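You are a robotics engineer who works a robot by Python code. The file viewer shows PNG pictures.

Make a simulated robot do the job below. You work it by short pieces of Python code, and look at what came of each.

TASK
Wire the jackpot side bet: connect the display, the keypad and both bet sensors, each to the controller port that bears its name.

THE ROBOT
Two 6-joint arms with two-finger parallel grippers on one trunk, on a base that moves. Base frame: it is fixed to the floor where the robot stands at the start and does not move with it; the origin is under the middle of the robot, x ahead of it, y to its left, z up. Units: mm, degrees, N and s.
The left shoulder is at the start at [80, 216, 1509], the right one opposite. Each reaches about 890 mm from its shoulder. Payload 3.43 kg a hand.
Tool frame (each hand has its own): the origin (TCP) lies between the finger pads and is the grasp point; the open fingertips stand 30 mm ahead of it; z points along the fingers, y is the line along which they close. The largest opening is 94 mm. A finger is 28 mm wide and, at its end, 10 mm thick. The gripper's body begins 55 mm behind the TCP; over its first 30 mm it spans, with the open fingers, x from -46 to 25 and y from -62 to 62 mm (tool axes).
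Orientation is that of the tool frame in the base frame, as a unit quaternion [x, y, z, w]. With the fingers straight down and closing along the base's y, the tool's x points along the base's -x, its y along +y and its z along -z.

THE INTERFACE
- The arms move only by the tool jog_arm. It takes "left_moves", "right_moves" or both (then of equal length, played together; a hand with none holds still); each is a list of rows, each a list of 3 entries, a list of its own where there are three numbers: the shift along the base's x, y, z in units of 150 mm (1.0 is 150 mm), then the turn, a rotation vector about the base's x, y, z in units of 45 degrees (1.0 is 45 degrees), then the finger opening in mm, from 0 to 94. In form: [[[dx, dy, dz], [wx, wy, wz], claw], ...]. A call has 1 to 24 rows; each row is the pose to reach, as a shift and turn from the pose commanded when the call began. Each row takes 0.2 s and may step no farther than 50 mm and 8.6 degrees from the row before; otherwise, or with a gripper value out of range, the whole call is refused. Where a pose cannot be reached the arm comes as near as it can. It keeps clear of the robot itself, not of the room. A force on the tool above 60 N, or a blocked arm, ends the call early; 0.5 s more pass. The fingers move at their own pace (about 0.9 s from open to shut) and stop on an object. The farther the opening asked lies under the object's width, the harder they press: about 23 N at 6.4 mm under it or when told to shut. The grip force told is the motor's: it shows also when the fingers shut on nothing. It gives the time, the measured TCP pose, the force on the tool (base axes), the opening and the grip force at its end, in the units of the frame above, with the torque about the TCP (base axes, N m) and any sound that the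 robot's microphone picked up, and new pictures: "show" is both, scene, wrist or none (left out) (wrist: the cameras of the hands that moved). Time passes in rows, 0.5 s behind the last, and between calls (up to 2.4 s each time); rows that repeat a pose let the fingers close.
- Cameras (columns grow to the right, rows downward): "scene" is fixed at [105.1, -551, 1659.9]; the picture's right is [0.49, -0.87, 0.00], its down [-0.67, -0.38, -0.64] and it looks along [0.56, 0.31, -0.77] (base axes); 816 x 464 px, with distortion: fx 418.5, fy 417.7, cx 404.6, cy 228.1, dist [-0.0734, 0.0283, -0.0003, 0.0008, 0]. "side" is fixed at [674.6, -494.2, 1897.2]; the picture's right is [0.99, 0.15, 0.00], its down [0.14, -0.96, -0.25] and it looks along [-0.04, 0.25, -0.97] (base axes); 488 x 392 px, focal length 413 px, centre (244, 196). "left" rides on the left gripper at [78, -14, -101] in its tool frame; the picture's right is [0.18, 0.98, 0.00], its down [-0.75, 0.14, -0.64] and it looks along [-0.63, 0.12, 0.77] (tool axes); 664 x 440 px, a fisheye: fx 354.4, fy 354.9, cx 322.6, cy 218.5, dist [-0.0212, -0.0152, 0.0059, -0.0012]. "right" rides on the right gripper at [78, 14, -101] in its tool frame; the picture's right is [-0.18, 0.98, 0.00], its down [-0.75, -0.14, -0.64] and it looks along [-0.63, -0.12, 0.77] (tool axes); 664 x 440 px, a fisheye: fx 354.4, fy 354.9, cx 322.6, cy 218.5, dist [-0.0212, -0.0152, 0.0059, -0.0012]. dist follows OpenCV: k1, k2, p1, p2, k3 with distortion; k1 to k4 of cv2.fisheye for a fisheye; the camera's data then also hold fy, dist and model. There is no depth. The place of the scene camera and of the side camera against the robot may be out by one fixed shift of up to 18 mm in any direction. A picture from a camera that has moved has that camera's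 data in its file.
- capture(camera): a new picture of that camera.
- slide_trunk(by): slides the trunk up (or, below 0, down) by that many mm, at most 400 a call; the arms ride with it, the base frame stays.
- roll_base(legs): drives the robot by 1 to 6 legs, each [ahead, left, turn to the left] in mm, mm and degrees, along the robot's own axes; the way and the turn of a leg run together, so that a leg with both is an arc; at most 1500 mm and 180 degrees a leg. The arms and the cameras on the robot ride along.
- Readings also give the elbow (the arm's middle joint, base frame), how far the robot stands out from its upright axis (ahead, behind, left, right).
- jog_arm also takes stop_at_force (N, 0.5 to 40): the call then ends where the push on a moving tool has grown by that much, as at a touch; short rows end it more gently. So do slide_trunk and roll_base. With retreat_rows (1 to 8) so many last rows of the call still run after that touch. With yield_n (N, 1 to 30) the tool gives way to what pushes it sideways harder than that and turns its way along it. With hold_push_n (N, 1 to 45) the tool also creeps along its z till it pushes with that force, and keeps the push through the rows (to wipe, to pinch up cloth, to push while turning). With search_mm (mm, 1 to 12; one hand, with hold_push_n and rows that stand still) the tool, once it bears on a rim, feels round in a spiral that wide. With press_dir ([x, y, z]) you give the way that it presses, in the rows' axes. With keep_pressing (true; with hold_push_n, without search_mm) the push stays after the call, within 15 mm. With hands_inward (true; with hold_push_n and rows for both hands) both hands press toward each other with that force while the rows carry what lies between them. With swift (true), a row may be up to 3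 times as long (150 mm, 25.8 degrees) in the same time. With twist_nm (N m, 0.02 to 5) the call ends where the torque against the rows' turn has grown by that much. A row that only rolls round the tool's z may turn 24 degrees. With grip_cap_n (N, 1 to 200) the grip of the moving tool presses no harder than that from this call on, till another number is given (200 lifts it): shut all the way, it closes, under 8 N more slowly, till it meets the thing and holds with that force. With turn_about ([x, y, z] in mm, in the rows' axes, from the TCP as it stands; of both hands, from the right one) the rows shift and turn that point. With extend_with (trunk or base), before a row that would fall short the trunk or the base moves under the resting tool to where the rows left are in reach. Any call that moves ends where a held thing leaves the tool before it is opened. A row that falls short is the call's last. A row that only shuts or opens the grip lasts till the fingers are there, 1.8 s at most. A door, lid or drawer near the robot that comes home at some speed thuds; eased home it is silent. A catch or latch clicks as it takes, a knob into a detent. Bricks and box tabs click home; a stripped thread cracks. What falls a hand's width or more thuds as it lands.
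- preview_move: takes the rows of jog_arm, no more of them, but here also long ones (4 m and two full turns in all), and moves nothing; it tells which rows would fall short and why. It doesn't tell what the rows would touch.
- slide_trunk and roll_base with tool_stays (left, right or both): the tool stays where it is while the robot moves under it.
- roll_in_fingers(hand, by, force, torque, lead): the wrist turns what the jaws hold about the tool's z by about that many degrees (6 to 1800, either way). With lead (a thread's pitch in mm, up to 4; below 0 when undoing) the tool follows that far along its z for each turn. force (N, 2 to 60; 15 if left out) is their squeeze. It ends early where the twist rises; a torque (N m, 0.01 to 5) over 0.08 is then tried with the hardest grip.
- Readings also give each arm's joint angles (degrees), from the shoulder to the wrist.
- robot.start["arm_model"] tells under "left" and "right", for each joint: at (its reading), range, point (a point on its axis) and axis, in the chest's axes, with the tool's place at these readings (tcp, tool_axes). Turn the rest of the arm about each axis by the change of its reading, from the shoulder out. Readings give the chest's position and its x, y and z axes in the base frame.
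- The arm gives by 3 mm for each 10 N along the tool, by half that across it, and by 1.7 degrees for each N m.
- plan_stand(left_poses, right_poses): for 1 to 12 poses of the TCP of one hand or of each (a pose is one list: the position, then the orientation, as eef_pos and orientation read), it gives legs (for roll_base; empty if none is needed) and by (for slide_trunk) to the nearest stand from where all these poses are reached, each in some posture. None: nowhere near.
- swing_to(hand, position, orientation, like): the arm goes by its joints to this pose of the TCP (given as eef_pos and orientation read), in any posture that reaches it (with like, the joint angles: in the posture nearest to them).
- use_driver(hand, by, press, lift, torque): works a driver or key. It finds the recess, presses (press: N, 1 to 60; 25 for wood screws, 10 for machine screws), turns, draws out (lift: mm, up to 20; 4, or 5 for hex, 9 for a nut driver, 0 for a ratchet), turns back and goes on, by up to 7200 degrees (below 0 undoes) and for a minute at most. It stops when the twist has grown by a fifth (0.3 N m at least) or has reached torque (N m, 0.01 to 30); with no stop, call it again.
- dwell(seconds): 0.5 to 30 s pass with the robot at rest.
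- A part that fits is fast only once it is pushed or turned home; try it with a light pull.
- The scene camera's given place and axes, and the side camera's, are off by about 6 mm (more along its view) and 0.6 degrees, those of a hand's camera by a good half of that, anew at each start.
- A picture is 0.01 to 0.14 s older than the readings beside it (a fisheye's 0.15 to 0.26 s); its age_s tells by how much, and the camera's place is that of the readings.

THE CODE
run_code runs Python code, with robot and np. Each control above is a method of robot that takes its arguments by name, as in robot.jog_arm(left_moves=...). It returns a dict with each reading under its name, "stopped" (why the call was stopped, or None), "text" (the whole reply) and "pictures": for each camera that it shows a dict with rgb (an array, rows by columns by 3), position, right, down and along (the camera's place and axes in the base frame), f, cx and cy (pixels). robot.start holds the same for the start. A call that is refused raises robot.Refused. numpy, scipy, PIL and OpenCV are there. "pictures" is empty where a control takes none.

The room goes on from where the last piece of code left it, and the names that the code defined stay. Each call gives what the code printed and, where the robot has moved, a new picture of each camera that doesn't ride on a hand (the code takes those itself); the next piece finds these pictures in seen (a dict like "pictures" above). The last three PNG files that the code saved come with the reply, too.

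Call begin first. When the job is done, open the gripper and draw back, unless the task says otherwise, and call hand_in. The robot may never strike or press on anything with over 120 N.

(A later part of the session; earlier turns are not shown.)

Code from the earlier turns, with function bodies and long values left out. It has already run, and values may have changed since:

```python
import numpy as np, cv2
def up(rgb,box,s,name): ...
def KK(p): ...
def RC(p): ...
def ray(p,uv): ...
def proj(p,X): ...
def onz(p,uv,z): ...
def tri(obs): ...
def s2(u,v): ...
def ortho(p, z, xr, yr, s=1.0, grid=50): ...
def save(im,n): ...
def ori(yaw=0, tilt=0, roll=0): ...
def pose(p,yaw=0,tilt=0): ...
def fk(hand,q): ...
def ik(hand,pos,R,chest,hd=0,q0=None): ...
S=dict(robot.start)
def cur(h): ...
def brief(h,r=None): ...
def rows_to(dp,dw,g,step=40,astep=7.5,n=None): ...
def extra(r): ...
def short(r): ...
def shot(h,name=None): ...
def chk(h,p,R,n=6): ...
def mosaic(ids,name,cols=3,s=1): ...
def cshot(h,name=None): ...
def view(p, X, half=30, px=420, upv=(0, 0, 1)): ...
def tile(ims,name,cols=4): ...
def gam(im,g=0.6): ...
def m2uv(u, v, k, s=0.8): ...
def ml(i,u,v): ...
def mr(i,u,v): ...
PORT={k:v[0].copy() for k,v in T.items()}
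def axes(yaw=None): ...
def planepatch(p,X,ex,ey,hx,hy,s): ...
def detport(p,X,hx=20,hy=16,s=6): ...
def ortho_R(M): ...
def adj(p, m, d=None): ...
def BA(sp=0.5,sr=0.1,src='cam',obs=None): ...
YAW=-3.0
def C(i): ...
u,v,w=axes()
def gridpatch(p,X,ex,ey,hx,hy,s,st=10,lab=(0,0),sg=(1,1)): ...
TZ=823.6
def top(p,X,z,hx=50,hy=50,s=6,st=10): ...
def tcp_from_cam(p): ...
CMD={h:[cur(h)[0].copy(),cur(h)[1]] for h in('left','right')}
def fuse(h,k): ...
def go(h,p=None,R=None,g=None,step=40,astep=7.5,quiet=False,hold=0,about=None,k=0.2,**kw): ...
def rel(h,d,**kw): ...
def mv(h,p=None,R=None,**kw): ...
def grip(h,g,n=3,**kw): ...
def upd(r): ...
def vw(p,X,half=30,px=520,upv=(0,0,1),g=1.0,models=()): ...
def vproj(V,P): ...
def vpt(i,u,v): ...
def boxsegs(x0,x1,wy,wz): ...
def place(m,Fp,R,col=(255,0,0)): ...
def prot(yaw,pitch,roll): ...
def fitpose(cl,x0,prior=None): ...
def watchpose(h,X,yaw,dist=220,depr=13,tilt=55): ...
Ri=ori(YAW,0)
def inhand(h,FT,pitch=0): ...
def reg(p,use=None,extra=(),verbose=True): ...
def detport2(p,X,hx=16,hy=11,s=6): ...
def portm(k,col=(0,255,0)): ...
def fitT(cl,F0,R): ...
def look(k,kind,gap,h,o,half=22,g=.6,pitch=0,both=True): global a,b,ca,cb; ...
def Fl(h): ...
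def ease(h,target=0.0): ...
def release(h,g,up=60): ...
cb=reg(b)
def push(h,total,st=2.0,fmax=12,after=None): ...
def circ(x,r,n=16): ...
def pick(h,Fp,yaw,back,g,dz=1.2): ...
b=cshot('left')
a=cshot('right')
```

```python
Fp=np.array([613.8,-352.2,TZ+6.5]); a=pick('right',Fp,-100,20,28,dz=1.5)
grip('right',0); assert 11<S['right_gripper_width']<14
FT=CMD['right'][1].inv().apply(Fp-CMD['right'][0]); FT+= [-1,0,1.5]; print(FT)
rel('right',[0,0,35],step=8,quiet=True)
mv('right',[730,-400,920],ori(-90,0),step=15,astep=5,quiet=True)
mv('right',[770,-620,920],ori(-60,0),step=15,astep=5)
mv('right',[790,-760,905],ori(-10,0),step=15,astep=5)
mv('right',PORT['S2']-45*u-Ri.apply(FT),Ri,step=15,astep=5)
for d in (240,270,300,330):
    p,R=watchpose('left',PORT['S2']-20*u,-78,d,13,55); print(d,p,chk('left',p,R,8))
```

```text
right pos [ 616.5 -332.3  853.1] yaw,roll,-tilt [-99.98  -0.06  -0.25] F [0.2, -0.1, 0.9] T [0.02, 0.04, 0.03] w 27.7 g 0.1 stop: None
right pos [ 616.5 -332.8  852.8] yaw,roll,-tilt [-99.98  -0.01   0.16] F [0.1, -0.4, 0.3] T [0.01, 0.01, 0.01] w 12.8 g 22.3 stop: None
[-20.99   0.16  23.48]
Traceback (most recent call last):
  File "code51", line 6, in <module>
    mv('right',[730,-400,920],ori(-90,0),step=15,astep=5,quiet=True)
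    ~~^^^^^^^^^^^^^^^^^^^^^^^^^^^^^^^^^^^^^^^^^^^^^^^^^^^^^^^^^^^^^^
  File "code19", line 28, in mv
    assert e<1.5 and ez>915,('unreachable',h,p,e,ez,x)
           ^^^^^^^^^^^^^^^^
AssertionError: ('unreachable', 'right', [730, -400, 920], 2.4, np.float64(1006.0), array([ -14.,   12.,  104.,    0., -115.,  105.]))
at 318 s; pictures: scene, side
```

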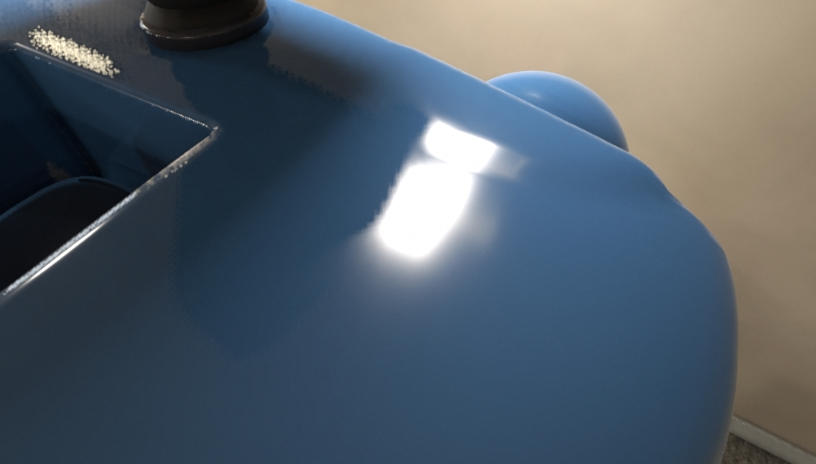

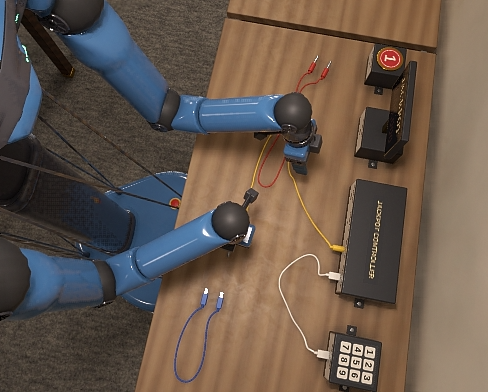

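```python
mv('right',[720,-400,908],ori(-90,0),step=15,astep=5,quiet=True)
mv('right',[760,-620,912],ori(-60,0),step=15,astep=5)
mv('right',[790,-760,905],ori(-10,0),step=15,astep=5)
mv('right',PORT['S2']-45*u-Ri.apply(FT),Ri,step=15,astep=5)
for d in (240,270,300,330):
    p,R=watchpose('left',PORT['S2']-20*u,-78,d,13,55); print(d,p,chk('left',p,R,8))
```

```text
right pos [ 760.2 -620.4  911.1] yaw,roll,-tilt [-59.9   0.    0. ] F [-0.1, 0.0, 0.3] T [-0.01, 0.01, -0.01] w 12.8 g 23.1 stop: None
right pos [ 790.9 -760.7  904.2] yaw,roll,-tilt [-10.21   0.09   0.24] F [0.8, 0.5, 0.4] T [0.04, -0.02, 0.02] w 12.8 g 22.8 stop: None
right pos [ 803.5 -784.   887.6] yaw,roll,-tilt [-2.86  0.11  0.  ] F [-0.8, 0.0, -0.9] T [0.05, 0.02, 0.0] w 12.8 g 23.2 stop: None
240 [ 842.94 -677.12  923.47] (41.6, np.float64(1017.0), array([-43.,  57.,  12.,  56., -32., -73.]))
270 [ 836.86 -648.53  930.22] (18.7, np.float64(1016.0), array([-42.,  57.,  12.,  58., -34., -75.]))
300 [ 830.78 -619.94  936.97] (0, np.float64(1016.0), array([-40.,  51.,  24.,  52., -40., -69.]))
330 [ 824.7  -591.35  943.72] (0, np.float64(1016.0), array([-38.,  41.,  45.,  45., -49., -60.]))
at 328 s; pictures: scene, side
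```

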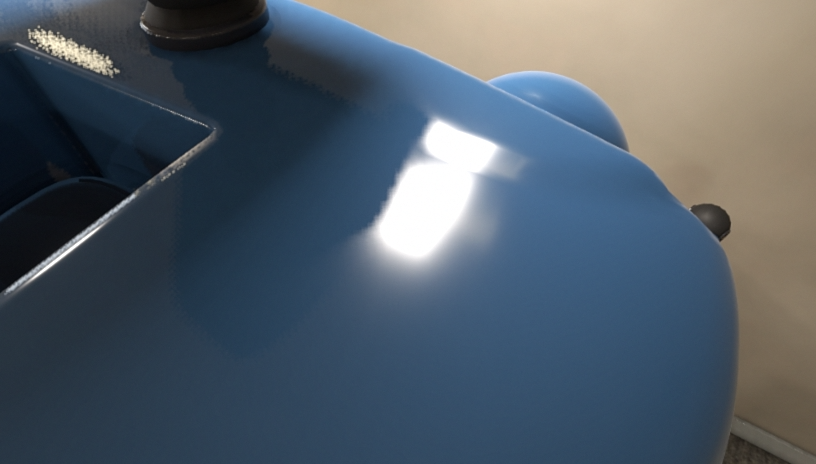

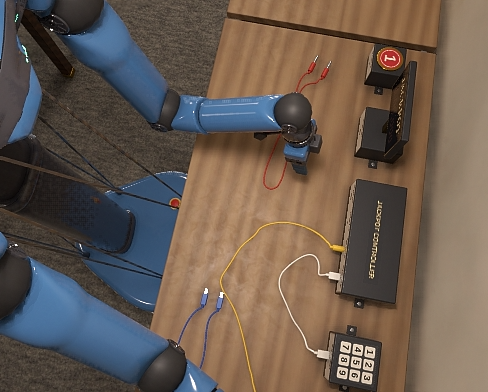

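```python
p,R=watchpose('left',PORT['S2']-20*u,-76,305,13,55); print(p)
mv('left',[780,-380,960],ori(-60,40),g=0,quiet=True)
mv('left',p,R)
look('S2','jack',45,'right','left',35)
mosaic([a['id'],b['id']],'b.png',2,1.2)
```

```text
[ 823.85 -615.97  938.1 ]
left pos [ 823.3 -616.8  937.8] yaw,roll,-tilt [-75.68  -0.31 -54.99] F [0.1, 0.3, 0.1] T [0.0, -0.05, 0.01] w 0.0 g 17.1 stop: None
reg 89 ['S2'] [-0.59 -0.27  0.33 -0.04  0.01 -0.07] res [-0.06  0.02]
reg 90 [] [0. 0. 0. 0. 0. 0.] res []
at 333 s; pictures: scene, side, a.png, b.png
```

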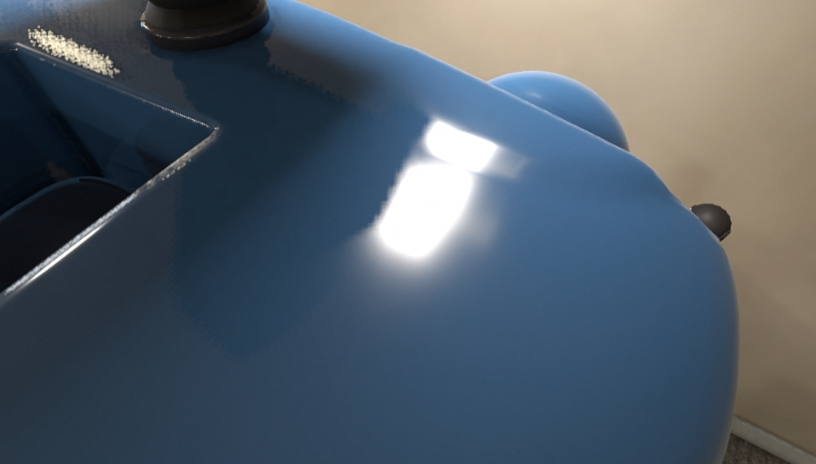

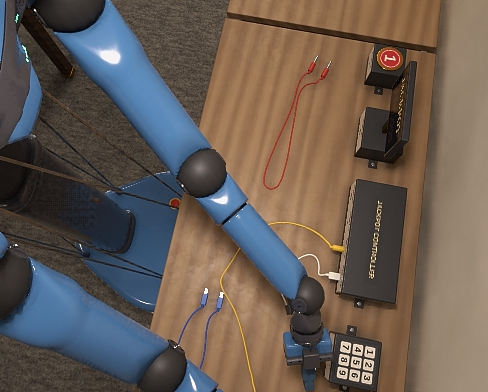

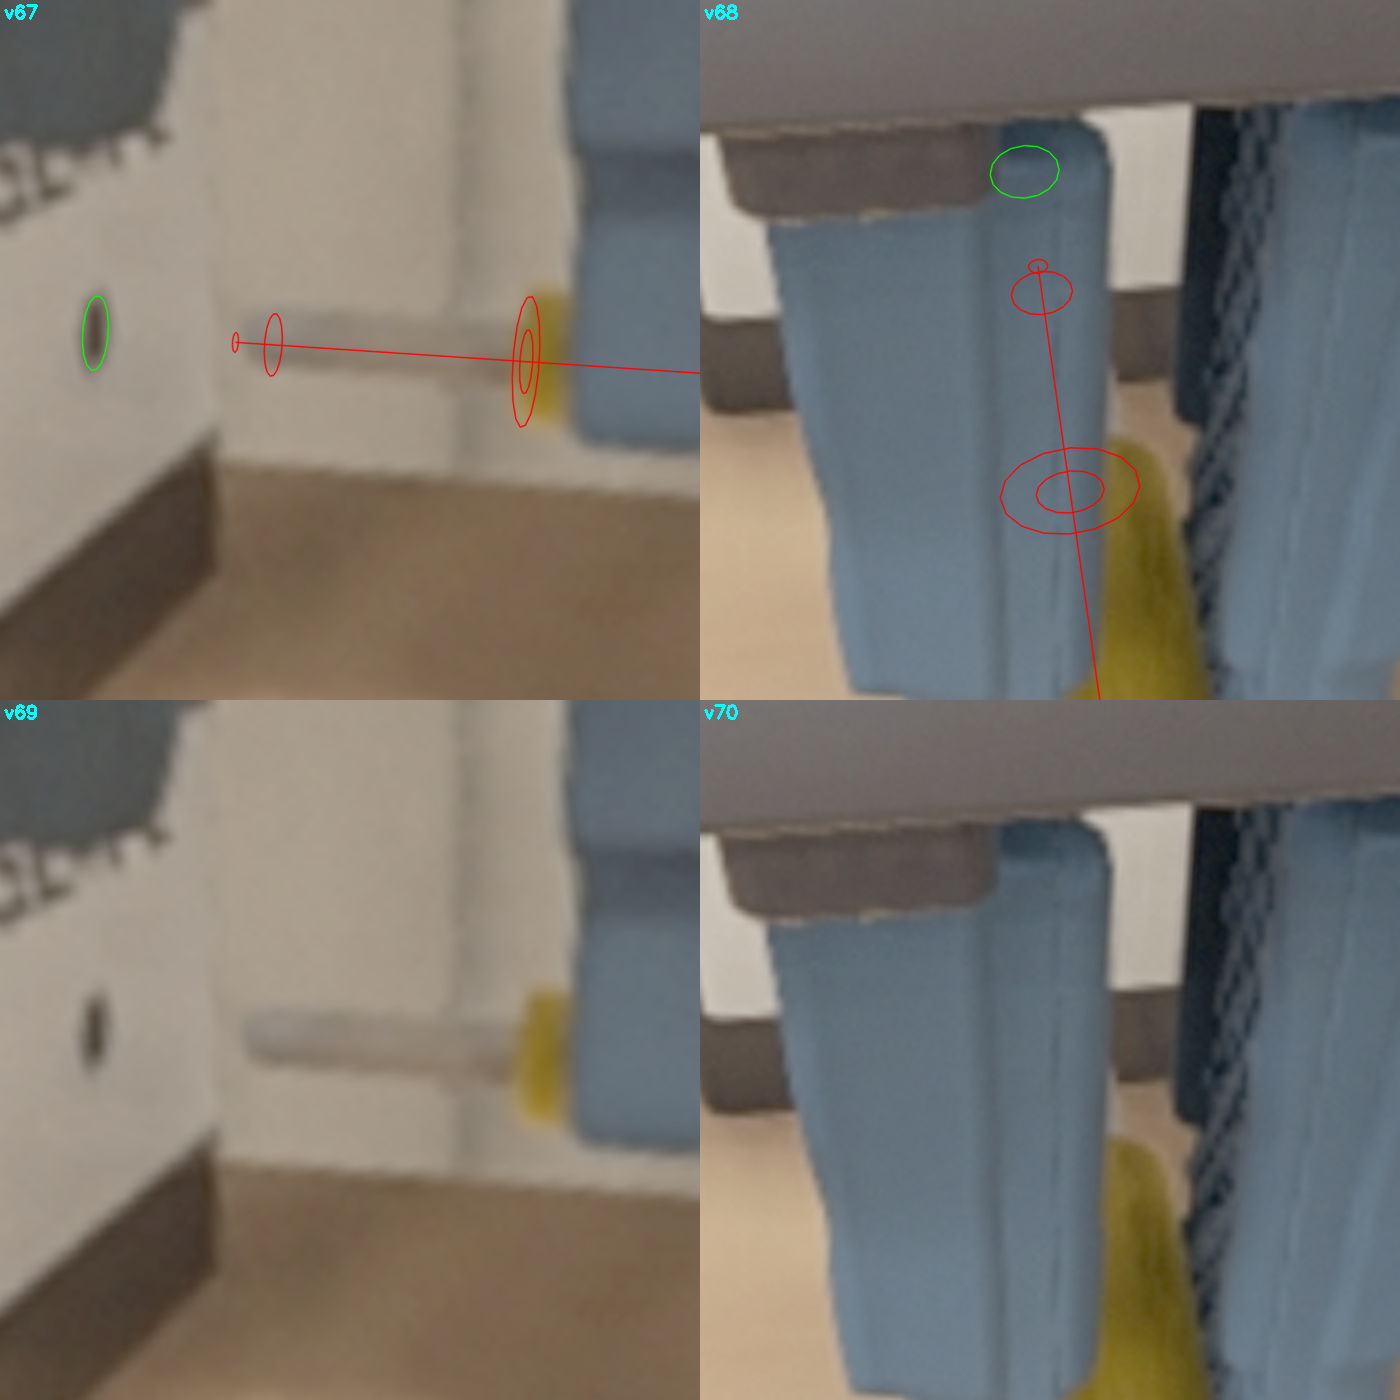

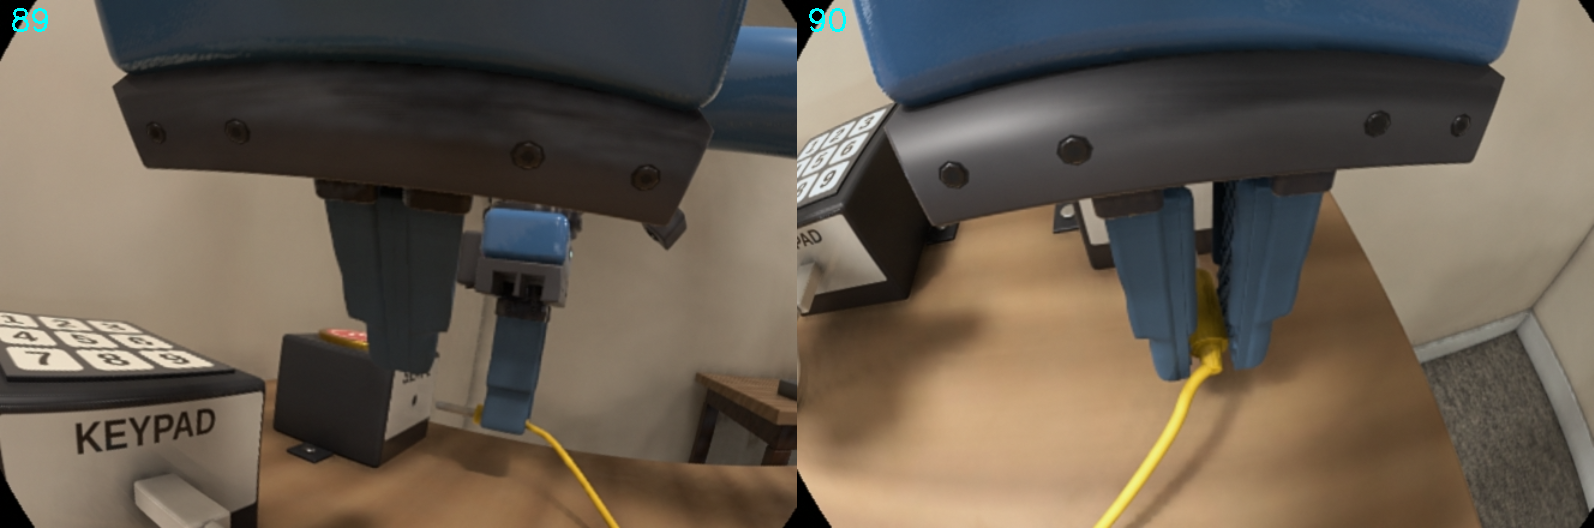

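```python
def peek(k,kind,gap,h,dv,half=25,g=.6):
    global b,cb
    b=cshot(h); cb=reg(b)
    m=[place(kind,PORT[k]-gap*u+dv*v,prot(YAW,0,0)),portm(k)]; X=PORT[k]-gap*.6*u+dv*v*.6
    tile([vw(cb,X,half,760,g=g,models=m),vw(cb,X,half,760,g=g)],'a.png',2)
rel('right',8*u+14*v-0.3*w,step=3)
peek('S2','jack',37,'right',12)
```

```text
right pos [ 812.6 -770.   888.2] yaw,roll,-tilt [-3.09  0.11  0.12] F [-0.5, 0.0, -0.3] T [0.0, 0.02, 0.01] w 12.8 g 23.0 stop: None
reg 91 [] [0. 0. 0. 0. 0. 0.] res []
at 335 s; pictures: scene, side, a.png
```

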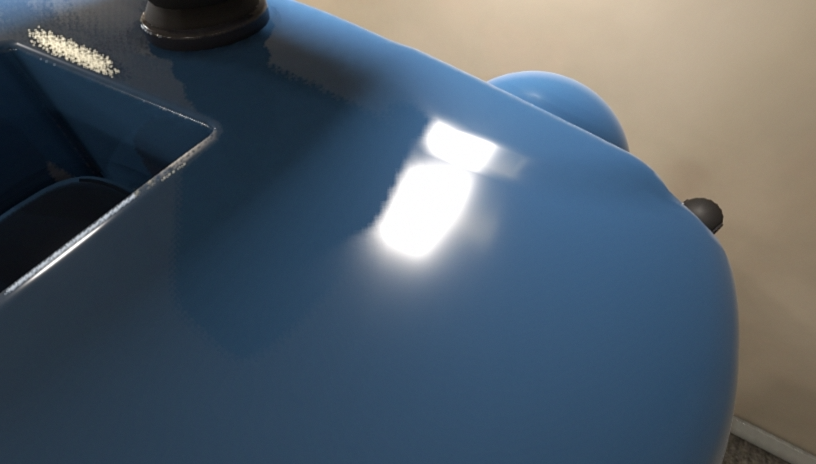

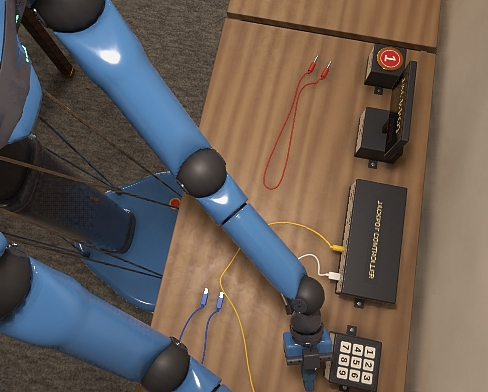

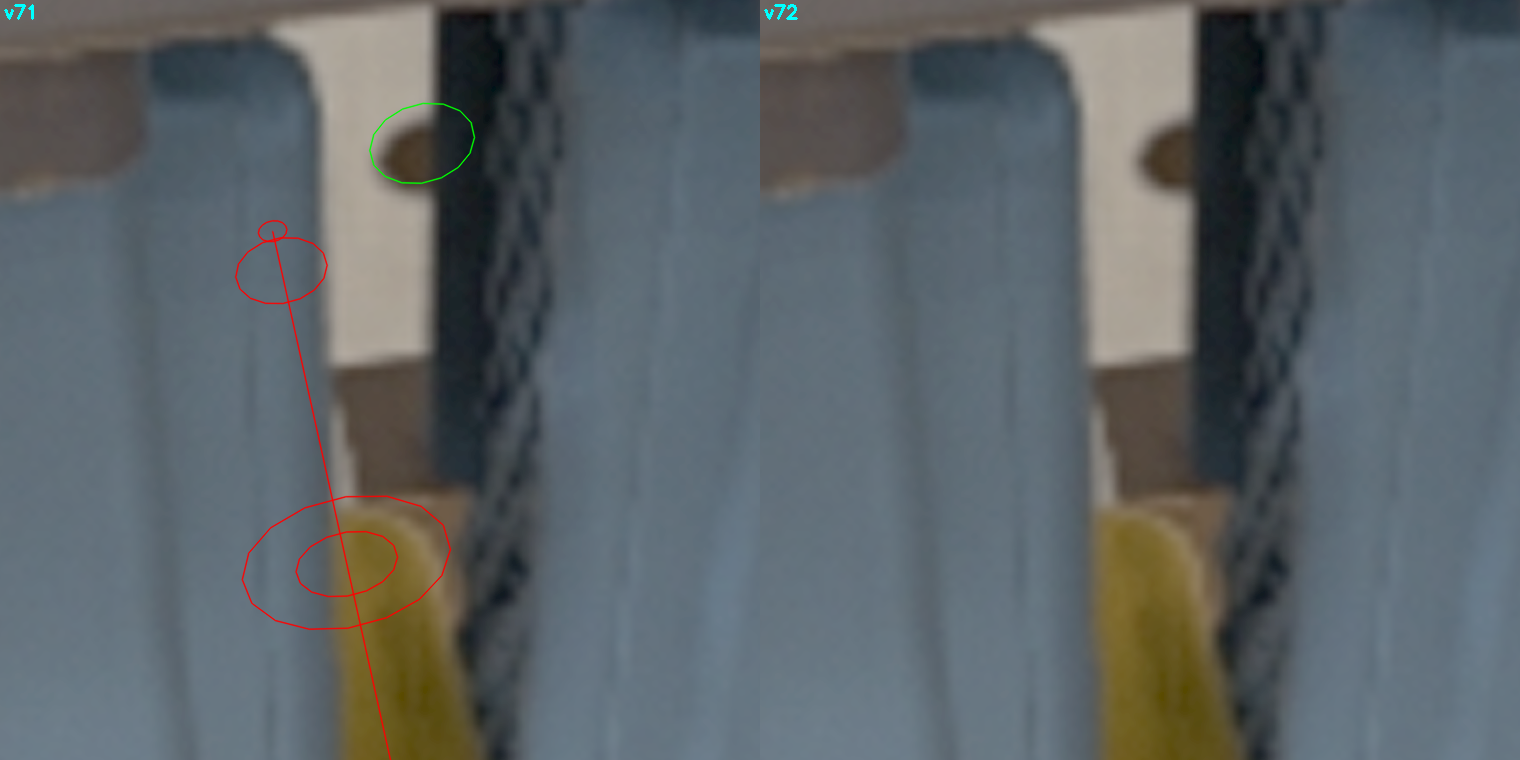

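```python
rel('right',-13.4*v,step=3,quiet=True); rel('right',3*u,step=3)
look('S2','jack',34,'right','left',25,both=False)
print(push('right',12,2,7))
if np.linalg.norm(Fl('right'))<6: print(push('right',36,2.5,20,after=14))
a=cshot('left'); b=cshot('right'); m=[place('jack',PORT['S2'],prot(YAW,0,0))]
tile([vw(C(a),PORT['S2']-12*u,30,600,g=.8,models=m),vw(C(b),PORT['S2']-12*u,30,600,g=.8,models=m)],'b.png',2)
```

```text
right pos [ 813.7 -782.1  886.9] yaw,roll,-tilt [-3.09  0.11  0.12] F [0.2, 0.1, -0.8] T [0.01, 0.01, 0.0] w 12.8 g 22.9 stop: None
reg 92 ['S2'] [-0.56 -0.22  0.2  -0.03  0.01 -0.07] res [-0.05  0.01]
reg 93 [] [0. 0. 0. 0. 0. 0.] res []
cmd 2.0 meas 1.0 F [-0.34  0.78  0.1 ] T [-0.04, 0.01, 0.01] w 12.8
cmd 4.0 meas 3.3 F [-0.55  0.97  0.6 ] T [0.01, 0.0, 0.01] w 12.8
cmd 6.0 meas 5.5 F [-0.54 -1.13 -0.2 ] T [0.01, 0.01, 0.0] w 12.8
cmd 8.0 meas 7.4 F [-0.19 -0.11 -0.9 ] T [-0.01, 0.05, -0.01] w 12.8
cmd 10.0 meas 10.5 F [-1.17 -2.46 -2.3 ] T [-0.03, 0.11, -0.06] w 12.8
cmd 12.0 meas 11.1 F [-1.1  -1.96 -2.3 ] T [-0.01, 0.07, -0.05] w 12.8
False
cmd 2.5 meas 1.2 F [-0.1  -2.01 -0.8 ] T [-0.07, 0.03, -0.09] w 12.8
cmd 5.0 meas 3.0 F [-1.82 -3.4  -0.8 ] T [-0.05, 0.07, -0.15] w 12.8
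cmd 7.5 meas 4.4 F [-4.   -2.01 -0.8 ] T [-0.04, 0.16, -0.09] w 12.8
cmd 10.0 meas 8.5 F [-2.67 -2.54 -0.5 ] T [-0.08, 0.14, -0.09] w 12.8
cmd 12.5 meas 10.6 F [-2.98 -2.46 -0.3 ] T [-0.11, 0.11, -0.15] w 12.8
cmd 15.0 meas 10.1 F [-5.88 -2.51 -1.4 ] T [-0.03, 0.17, -0.1] w 12.8
cmd 17.5 meas 12.6 F [-10.38  -2.65   0.8 ] T [-0.03, 0.19, -0.1] w 12.8
cmd 20.0 meas 17.1 F [-7.55 -3.   -1.  ] T [-0.06, 0.2, -0.13] w 12.8
cmd 22.5 meas 17.8 F [-8.76 -2.86  1.  ] T [-0.09, 0.2, -0.12] w 12.8
cmd 25.0 meas 20.6 F [-8.74 -3.26  0.1 ] T [-0.04, 0.24, -0.13] w 12.8
  >> heard: snap
cmd 27.5 meas 21.7 F [-8.98 -2.47 -0.4 ] T [-0.09, 0.21, -0.08] w 12.8
cmd 30.0 meas 23.6 F [-11.96  -3.03   0.7 ] T [-0.03, 0.29, -0.12] w 12.8
cmd 32.5 meas 23.8 F [-19.01  -2.2    3.2 ] T [-0.08, 0.35, -0.05] w 12.8
True
at 359 s; pictures: scene, side, a.png, b.png
```

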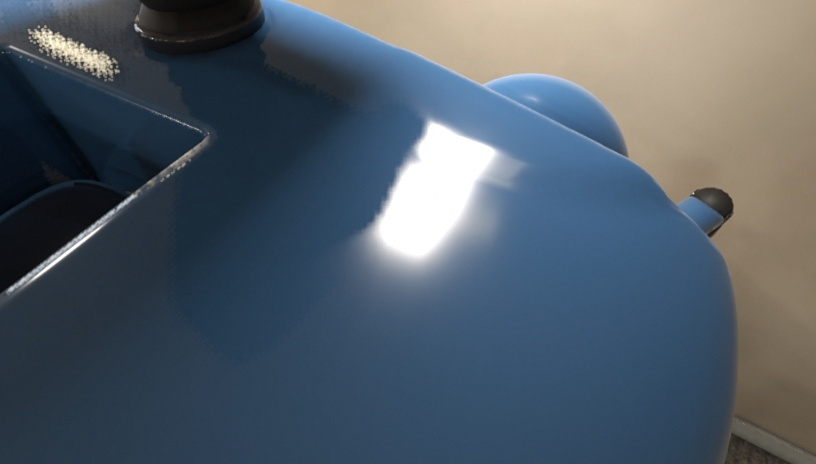

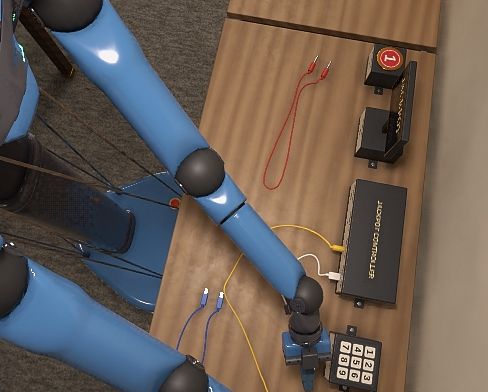

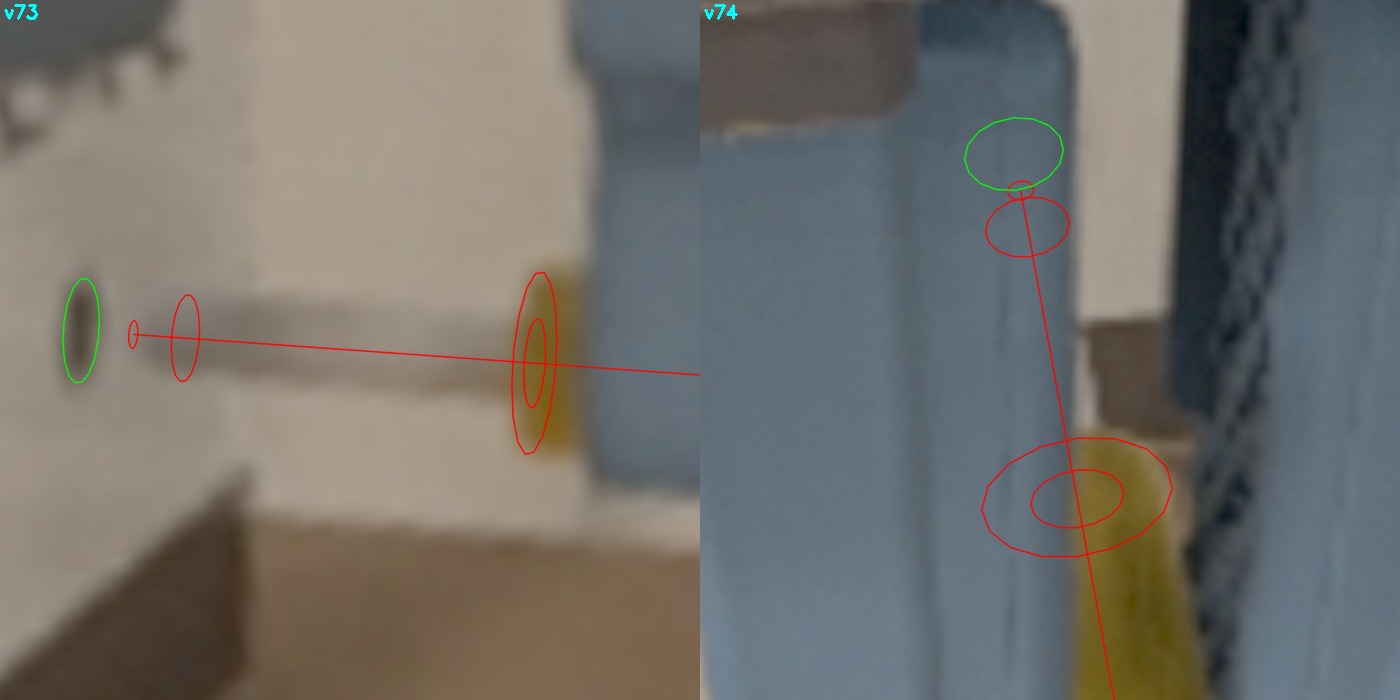

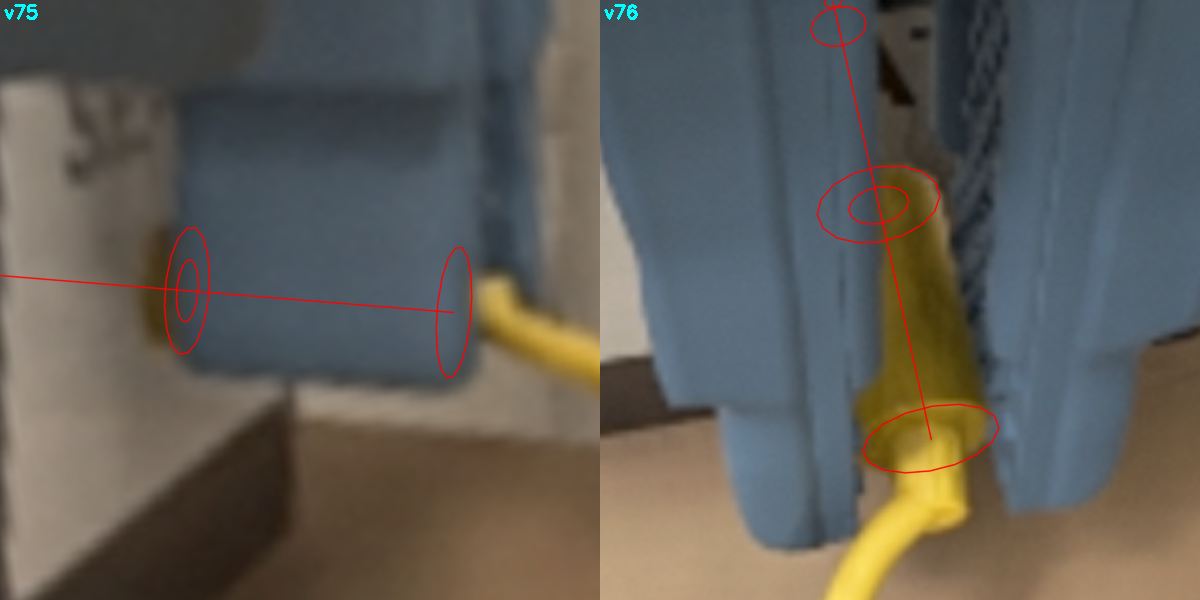

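```python
release('right',28,55)
a=cshot('left'); b=cshot('right')
tile([vw(C(a),PORT['S2']-12*u,30,600,g=.8),vw(C(b),PORT['S2']-12*u,30,600,g=.8)],'b.png',2)
mv('left',[770,-380,960],ori(-50,35),quiet=True)
mv('right',[780,-600,945],ori(20,20),quiet=True)
mv('left',[760,0,950],ori(10,15),g=70,quiet=True)
mv('left',[795,175,892],ori(75,0),g=70)
a=cshot('left')
save(top(a,(790,200),TZ+6.5,70,55,7),'a.png')
```

```text
eased [ 2.1 -3.7 -2. ] [ 848.2 -785.4  886.7]
eased [ 0.12 -2.2  -0.1 ] [ 848.2 -785.5  886.7]
right pos [ 848.4 -784.1  943.4] yaw,roll,-tilt [-3.21 -0.01  0.23] F [0.1, 0.5, 0.1] T [0.03, 0.03, -0.01] w 27.8 g 0.0 stop: None
left pos [795.5 175.1 891.8] yaw,roll,-tilt [75.14  0.16  0.02] F [0.1, -0.2, 0.5] T [0.03, -0.01, -0.04] w 70.2 g 0.0 stop: None
at 376 s; pictures: scene, side, b.png, a.png
```

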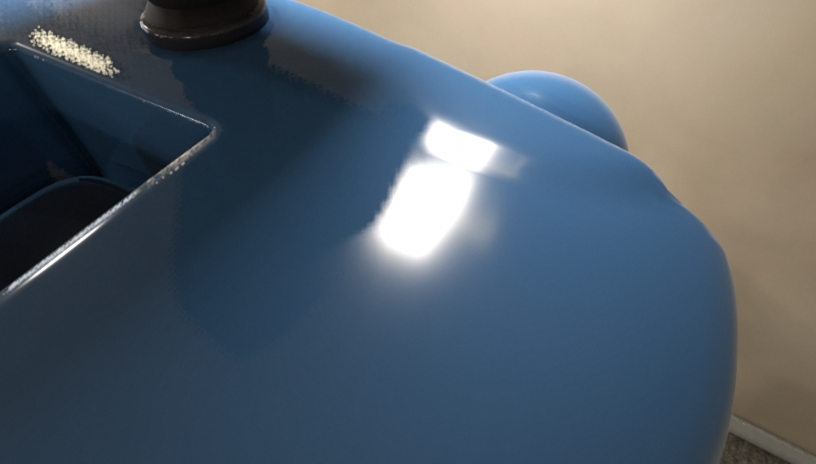

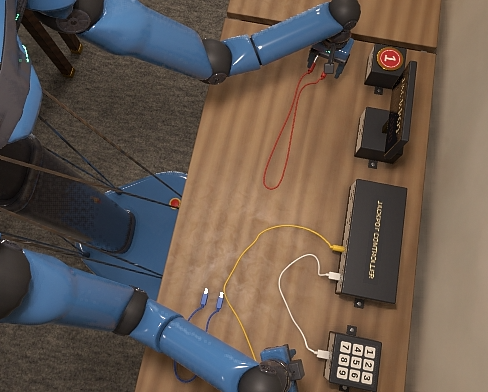

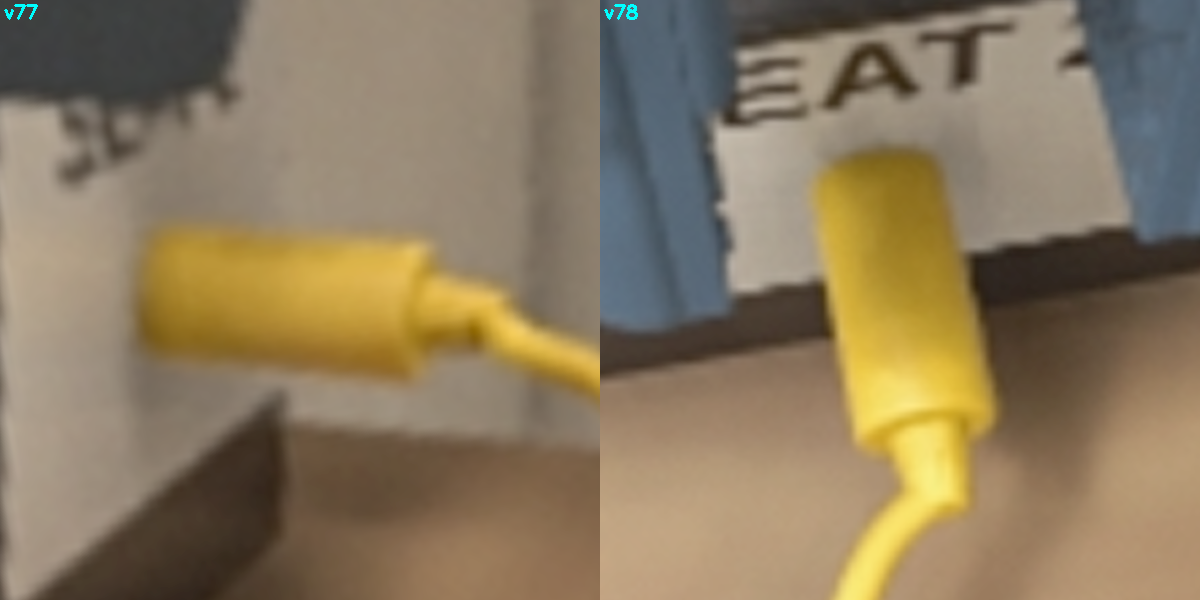

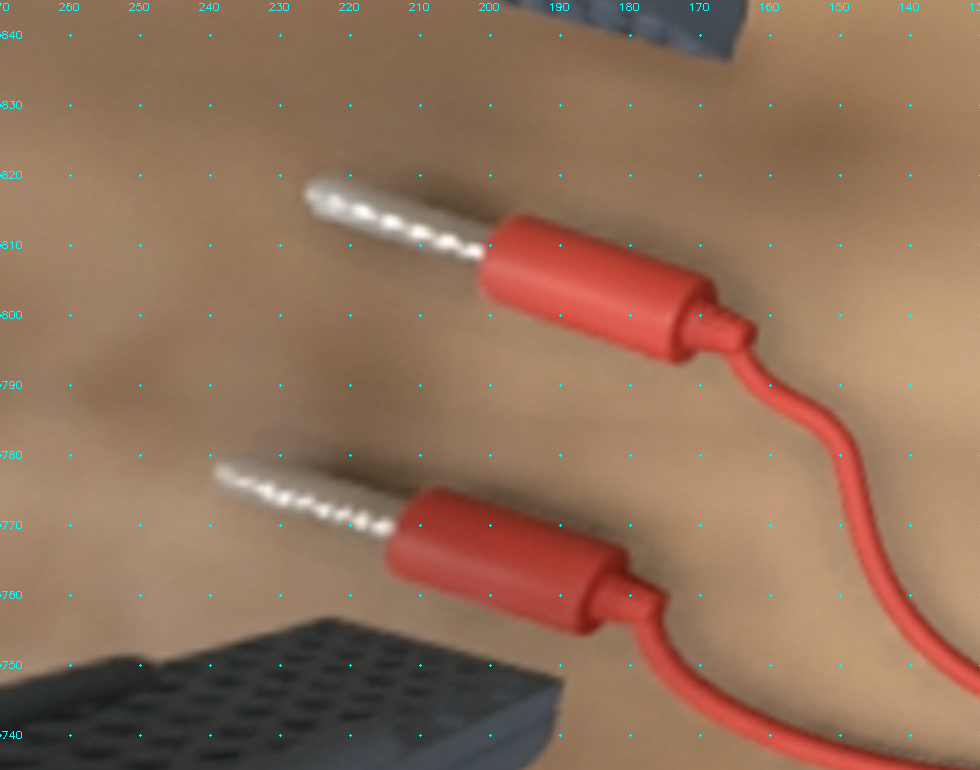

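```python
Fp=np.array([808.2,197.3,TZ+6.5]); a=pick('left',Fp,72.2,22.5,27,dz=1.5)
grip('left',0); assert 11<S['left_gripper_width']<14
FT=CMD['left'][1].inv().apply(Fp-CMD['left'][0]); FT+=[2.5,0,1.3]; print(FT)
rel('left',[0,0,45],step=8,quiet=True)
mv('left',[830,60,905],ori(30,0),step=15,astep=5,quiet=True)
mv('left',[825,-150,900],ori(0,0),step=15,astep=5,quiet=True)
mv('left',PORT['c1']-45*u-Ri.apply(FT),Ri,step=15,astep=5)
p,R=watchpose('right',PORT['c1']-20*u,72,230,15,53); print(p,chk('right',p,R))
mv('right',p+[-50,-70,30],R,g=0,quiet=True); mv('right',p,R)
look('c1','jack',45,'left','right',35)
```

```text
left pos [801.4 176.  850.5] yaw,roll,-tilt [72.43  0.02 -0.16] F [0.4, 0.6, -0.2] T [-0.03, 0.02, 0.01] w 26.9 g 0.1 stop: None
left pos [801.7 176.1 850.5] yaw,roll,-tilt [72.43  0.02 -0.16] F [-0.5, -0.3, -0.2] T [0.03, -0.03, 0.01] w 12.7 g 22.7 stop: None
[-19.96  -0.01  22.75]
left pos [ 832.8 -250.5  887.6] yaw,roll,-tilt [-2.98 -0.23 -0.01] F [0.9, 0.8, 0.1] T [-0.01, 0.0, -0.04] w 12.7 g 22.7 stop: None
[ 862.43 -346.16  923.81] (0, np.float64(1018.0), array([ -0.,  20.,  77.,  50., -80., -73.]))
right pos [ 864.2 -344.1  923.7] yaw,roll,-tilt [ 71.92   0.04 -53.16] F [-0.1, -0.2, -0.2] T [-0.02, 0.0, 0.02] w 0.2 g 18.4 stop: None
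reg 100 ['c1'] [-0.1   0.46  1.36  0.12 -0.04  0.02] res [0.03 0.08]
reg 101 ['D'] [ 0.1  -0.02  0.08  0.01 -0.01 -0.01] res [-0.    0.01]
at 394 s; pictures: scene, side, a.png
```

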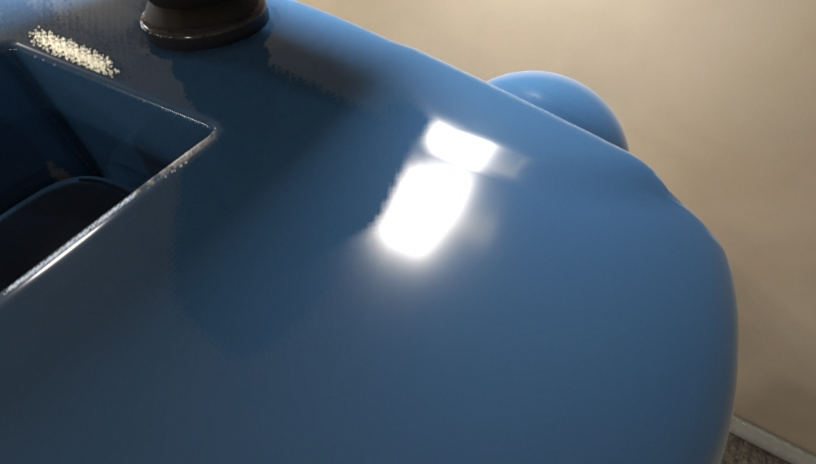

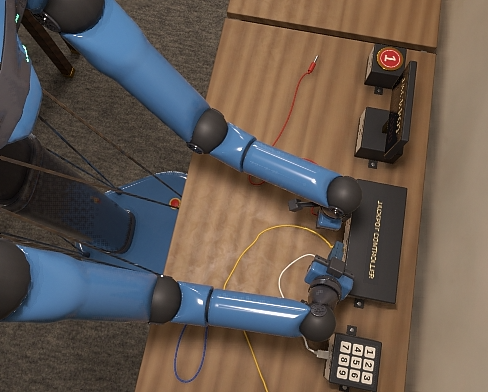

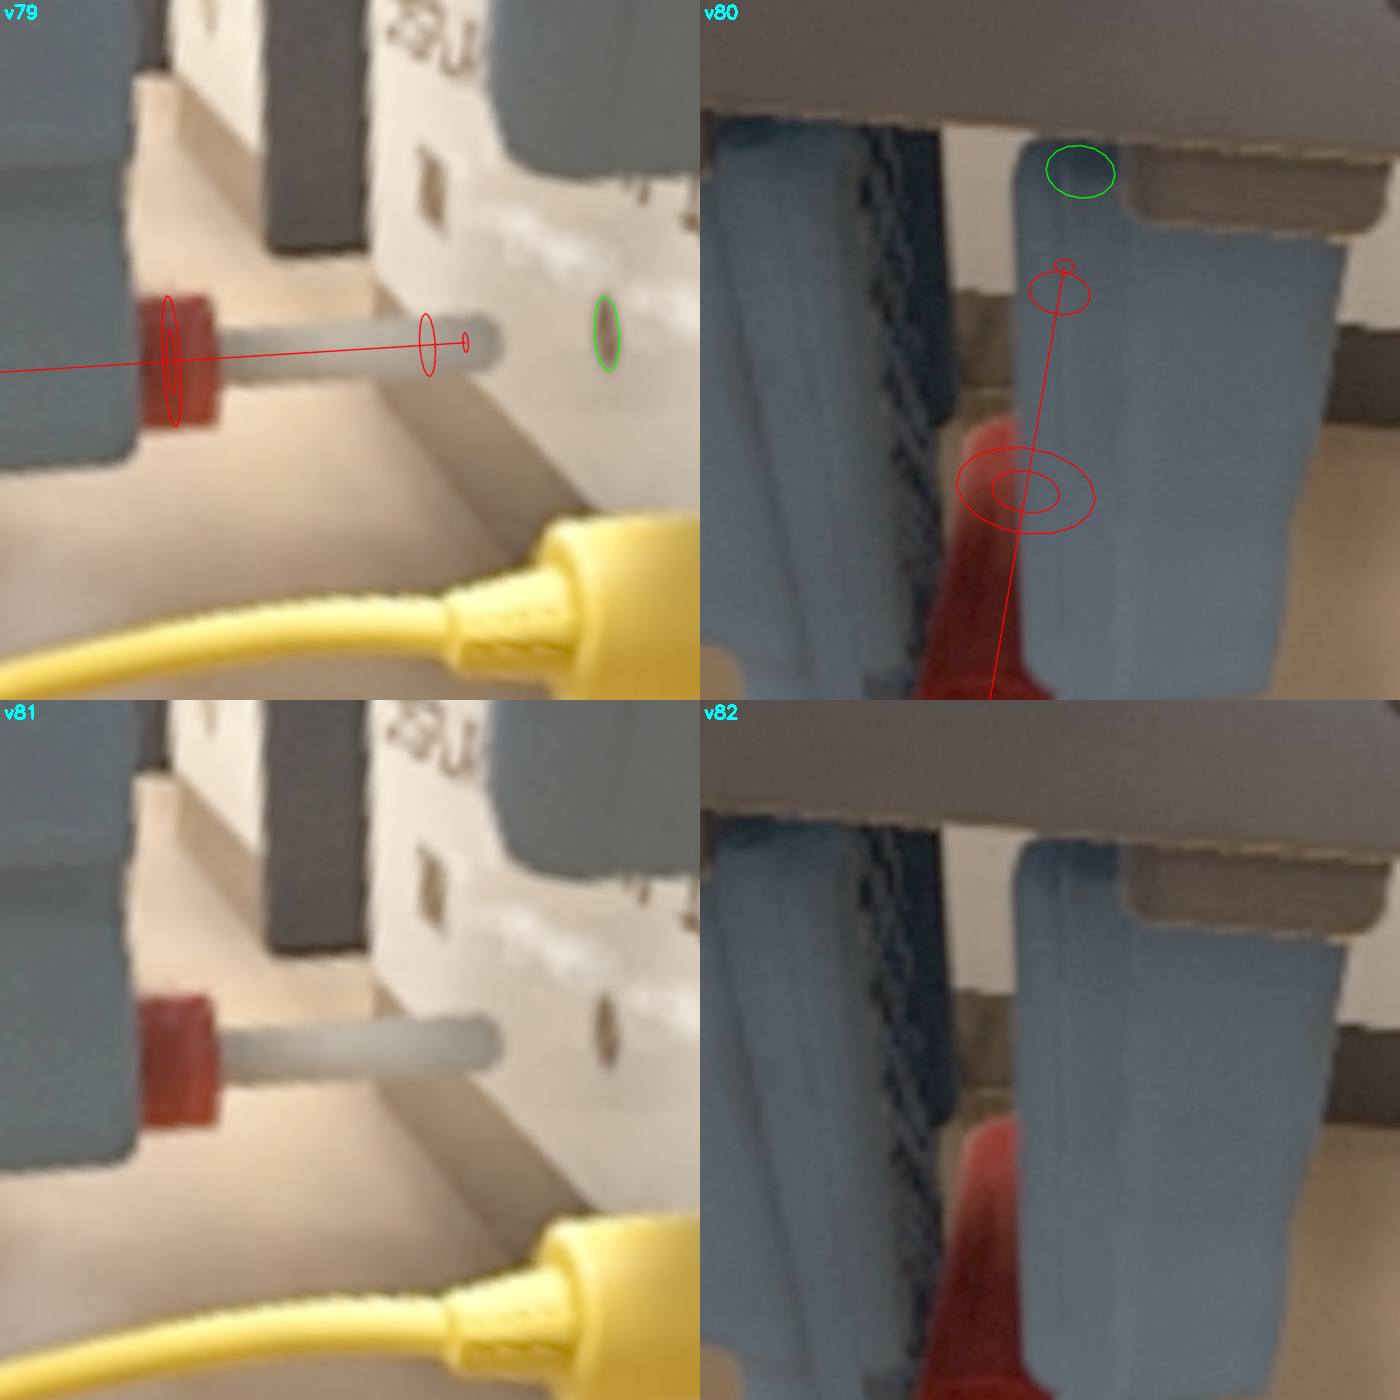

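```python
rel('left',6.5*u+0.2*w,step=3)
look('c1','jack',34,'left','right',25)
```

```text
left pos [ 839.3 -249.7  886.8] yaw,roll,-tilt [-2.98 -0.34 -0.01] F [0.3, 1.0, 0.8] T [0.01, -0.01, 0.01] w 12.7 g 22.9 stop: None
reg 102 ['c1'] [-0.12  0.45  1.32  0.11 -0.04  0.02] res [0.03 0.08]
reg 103 ['D'] [-0.07 -0.24 -0.59 -0.07  0.04 -0.01] res [-0.04 -0.04]
at 396 s; pictures: scene, side, a.png
```

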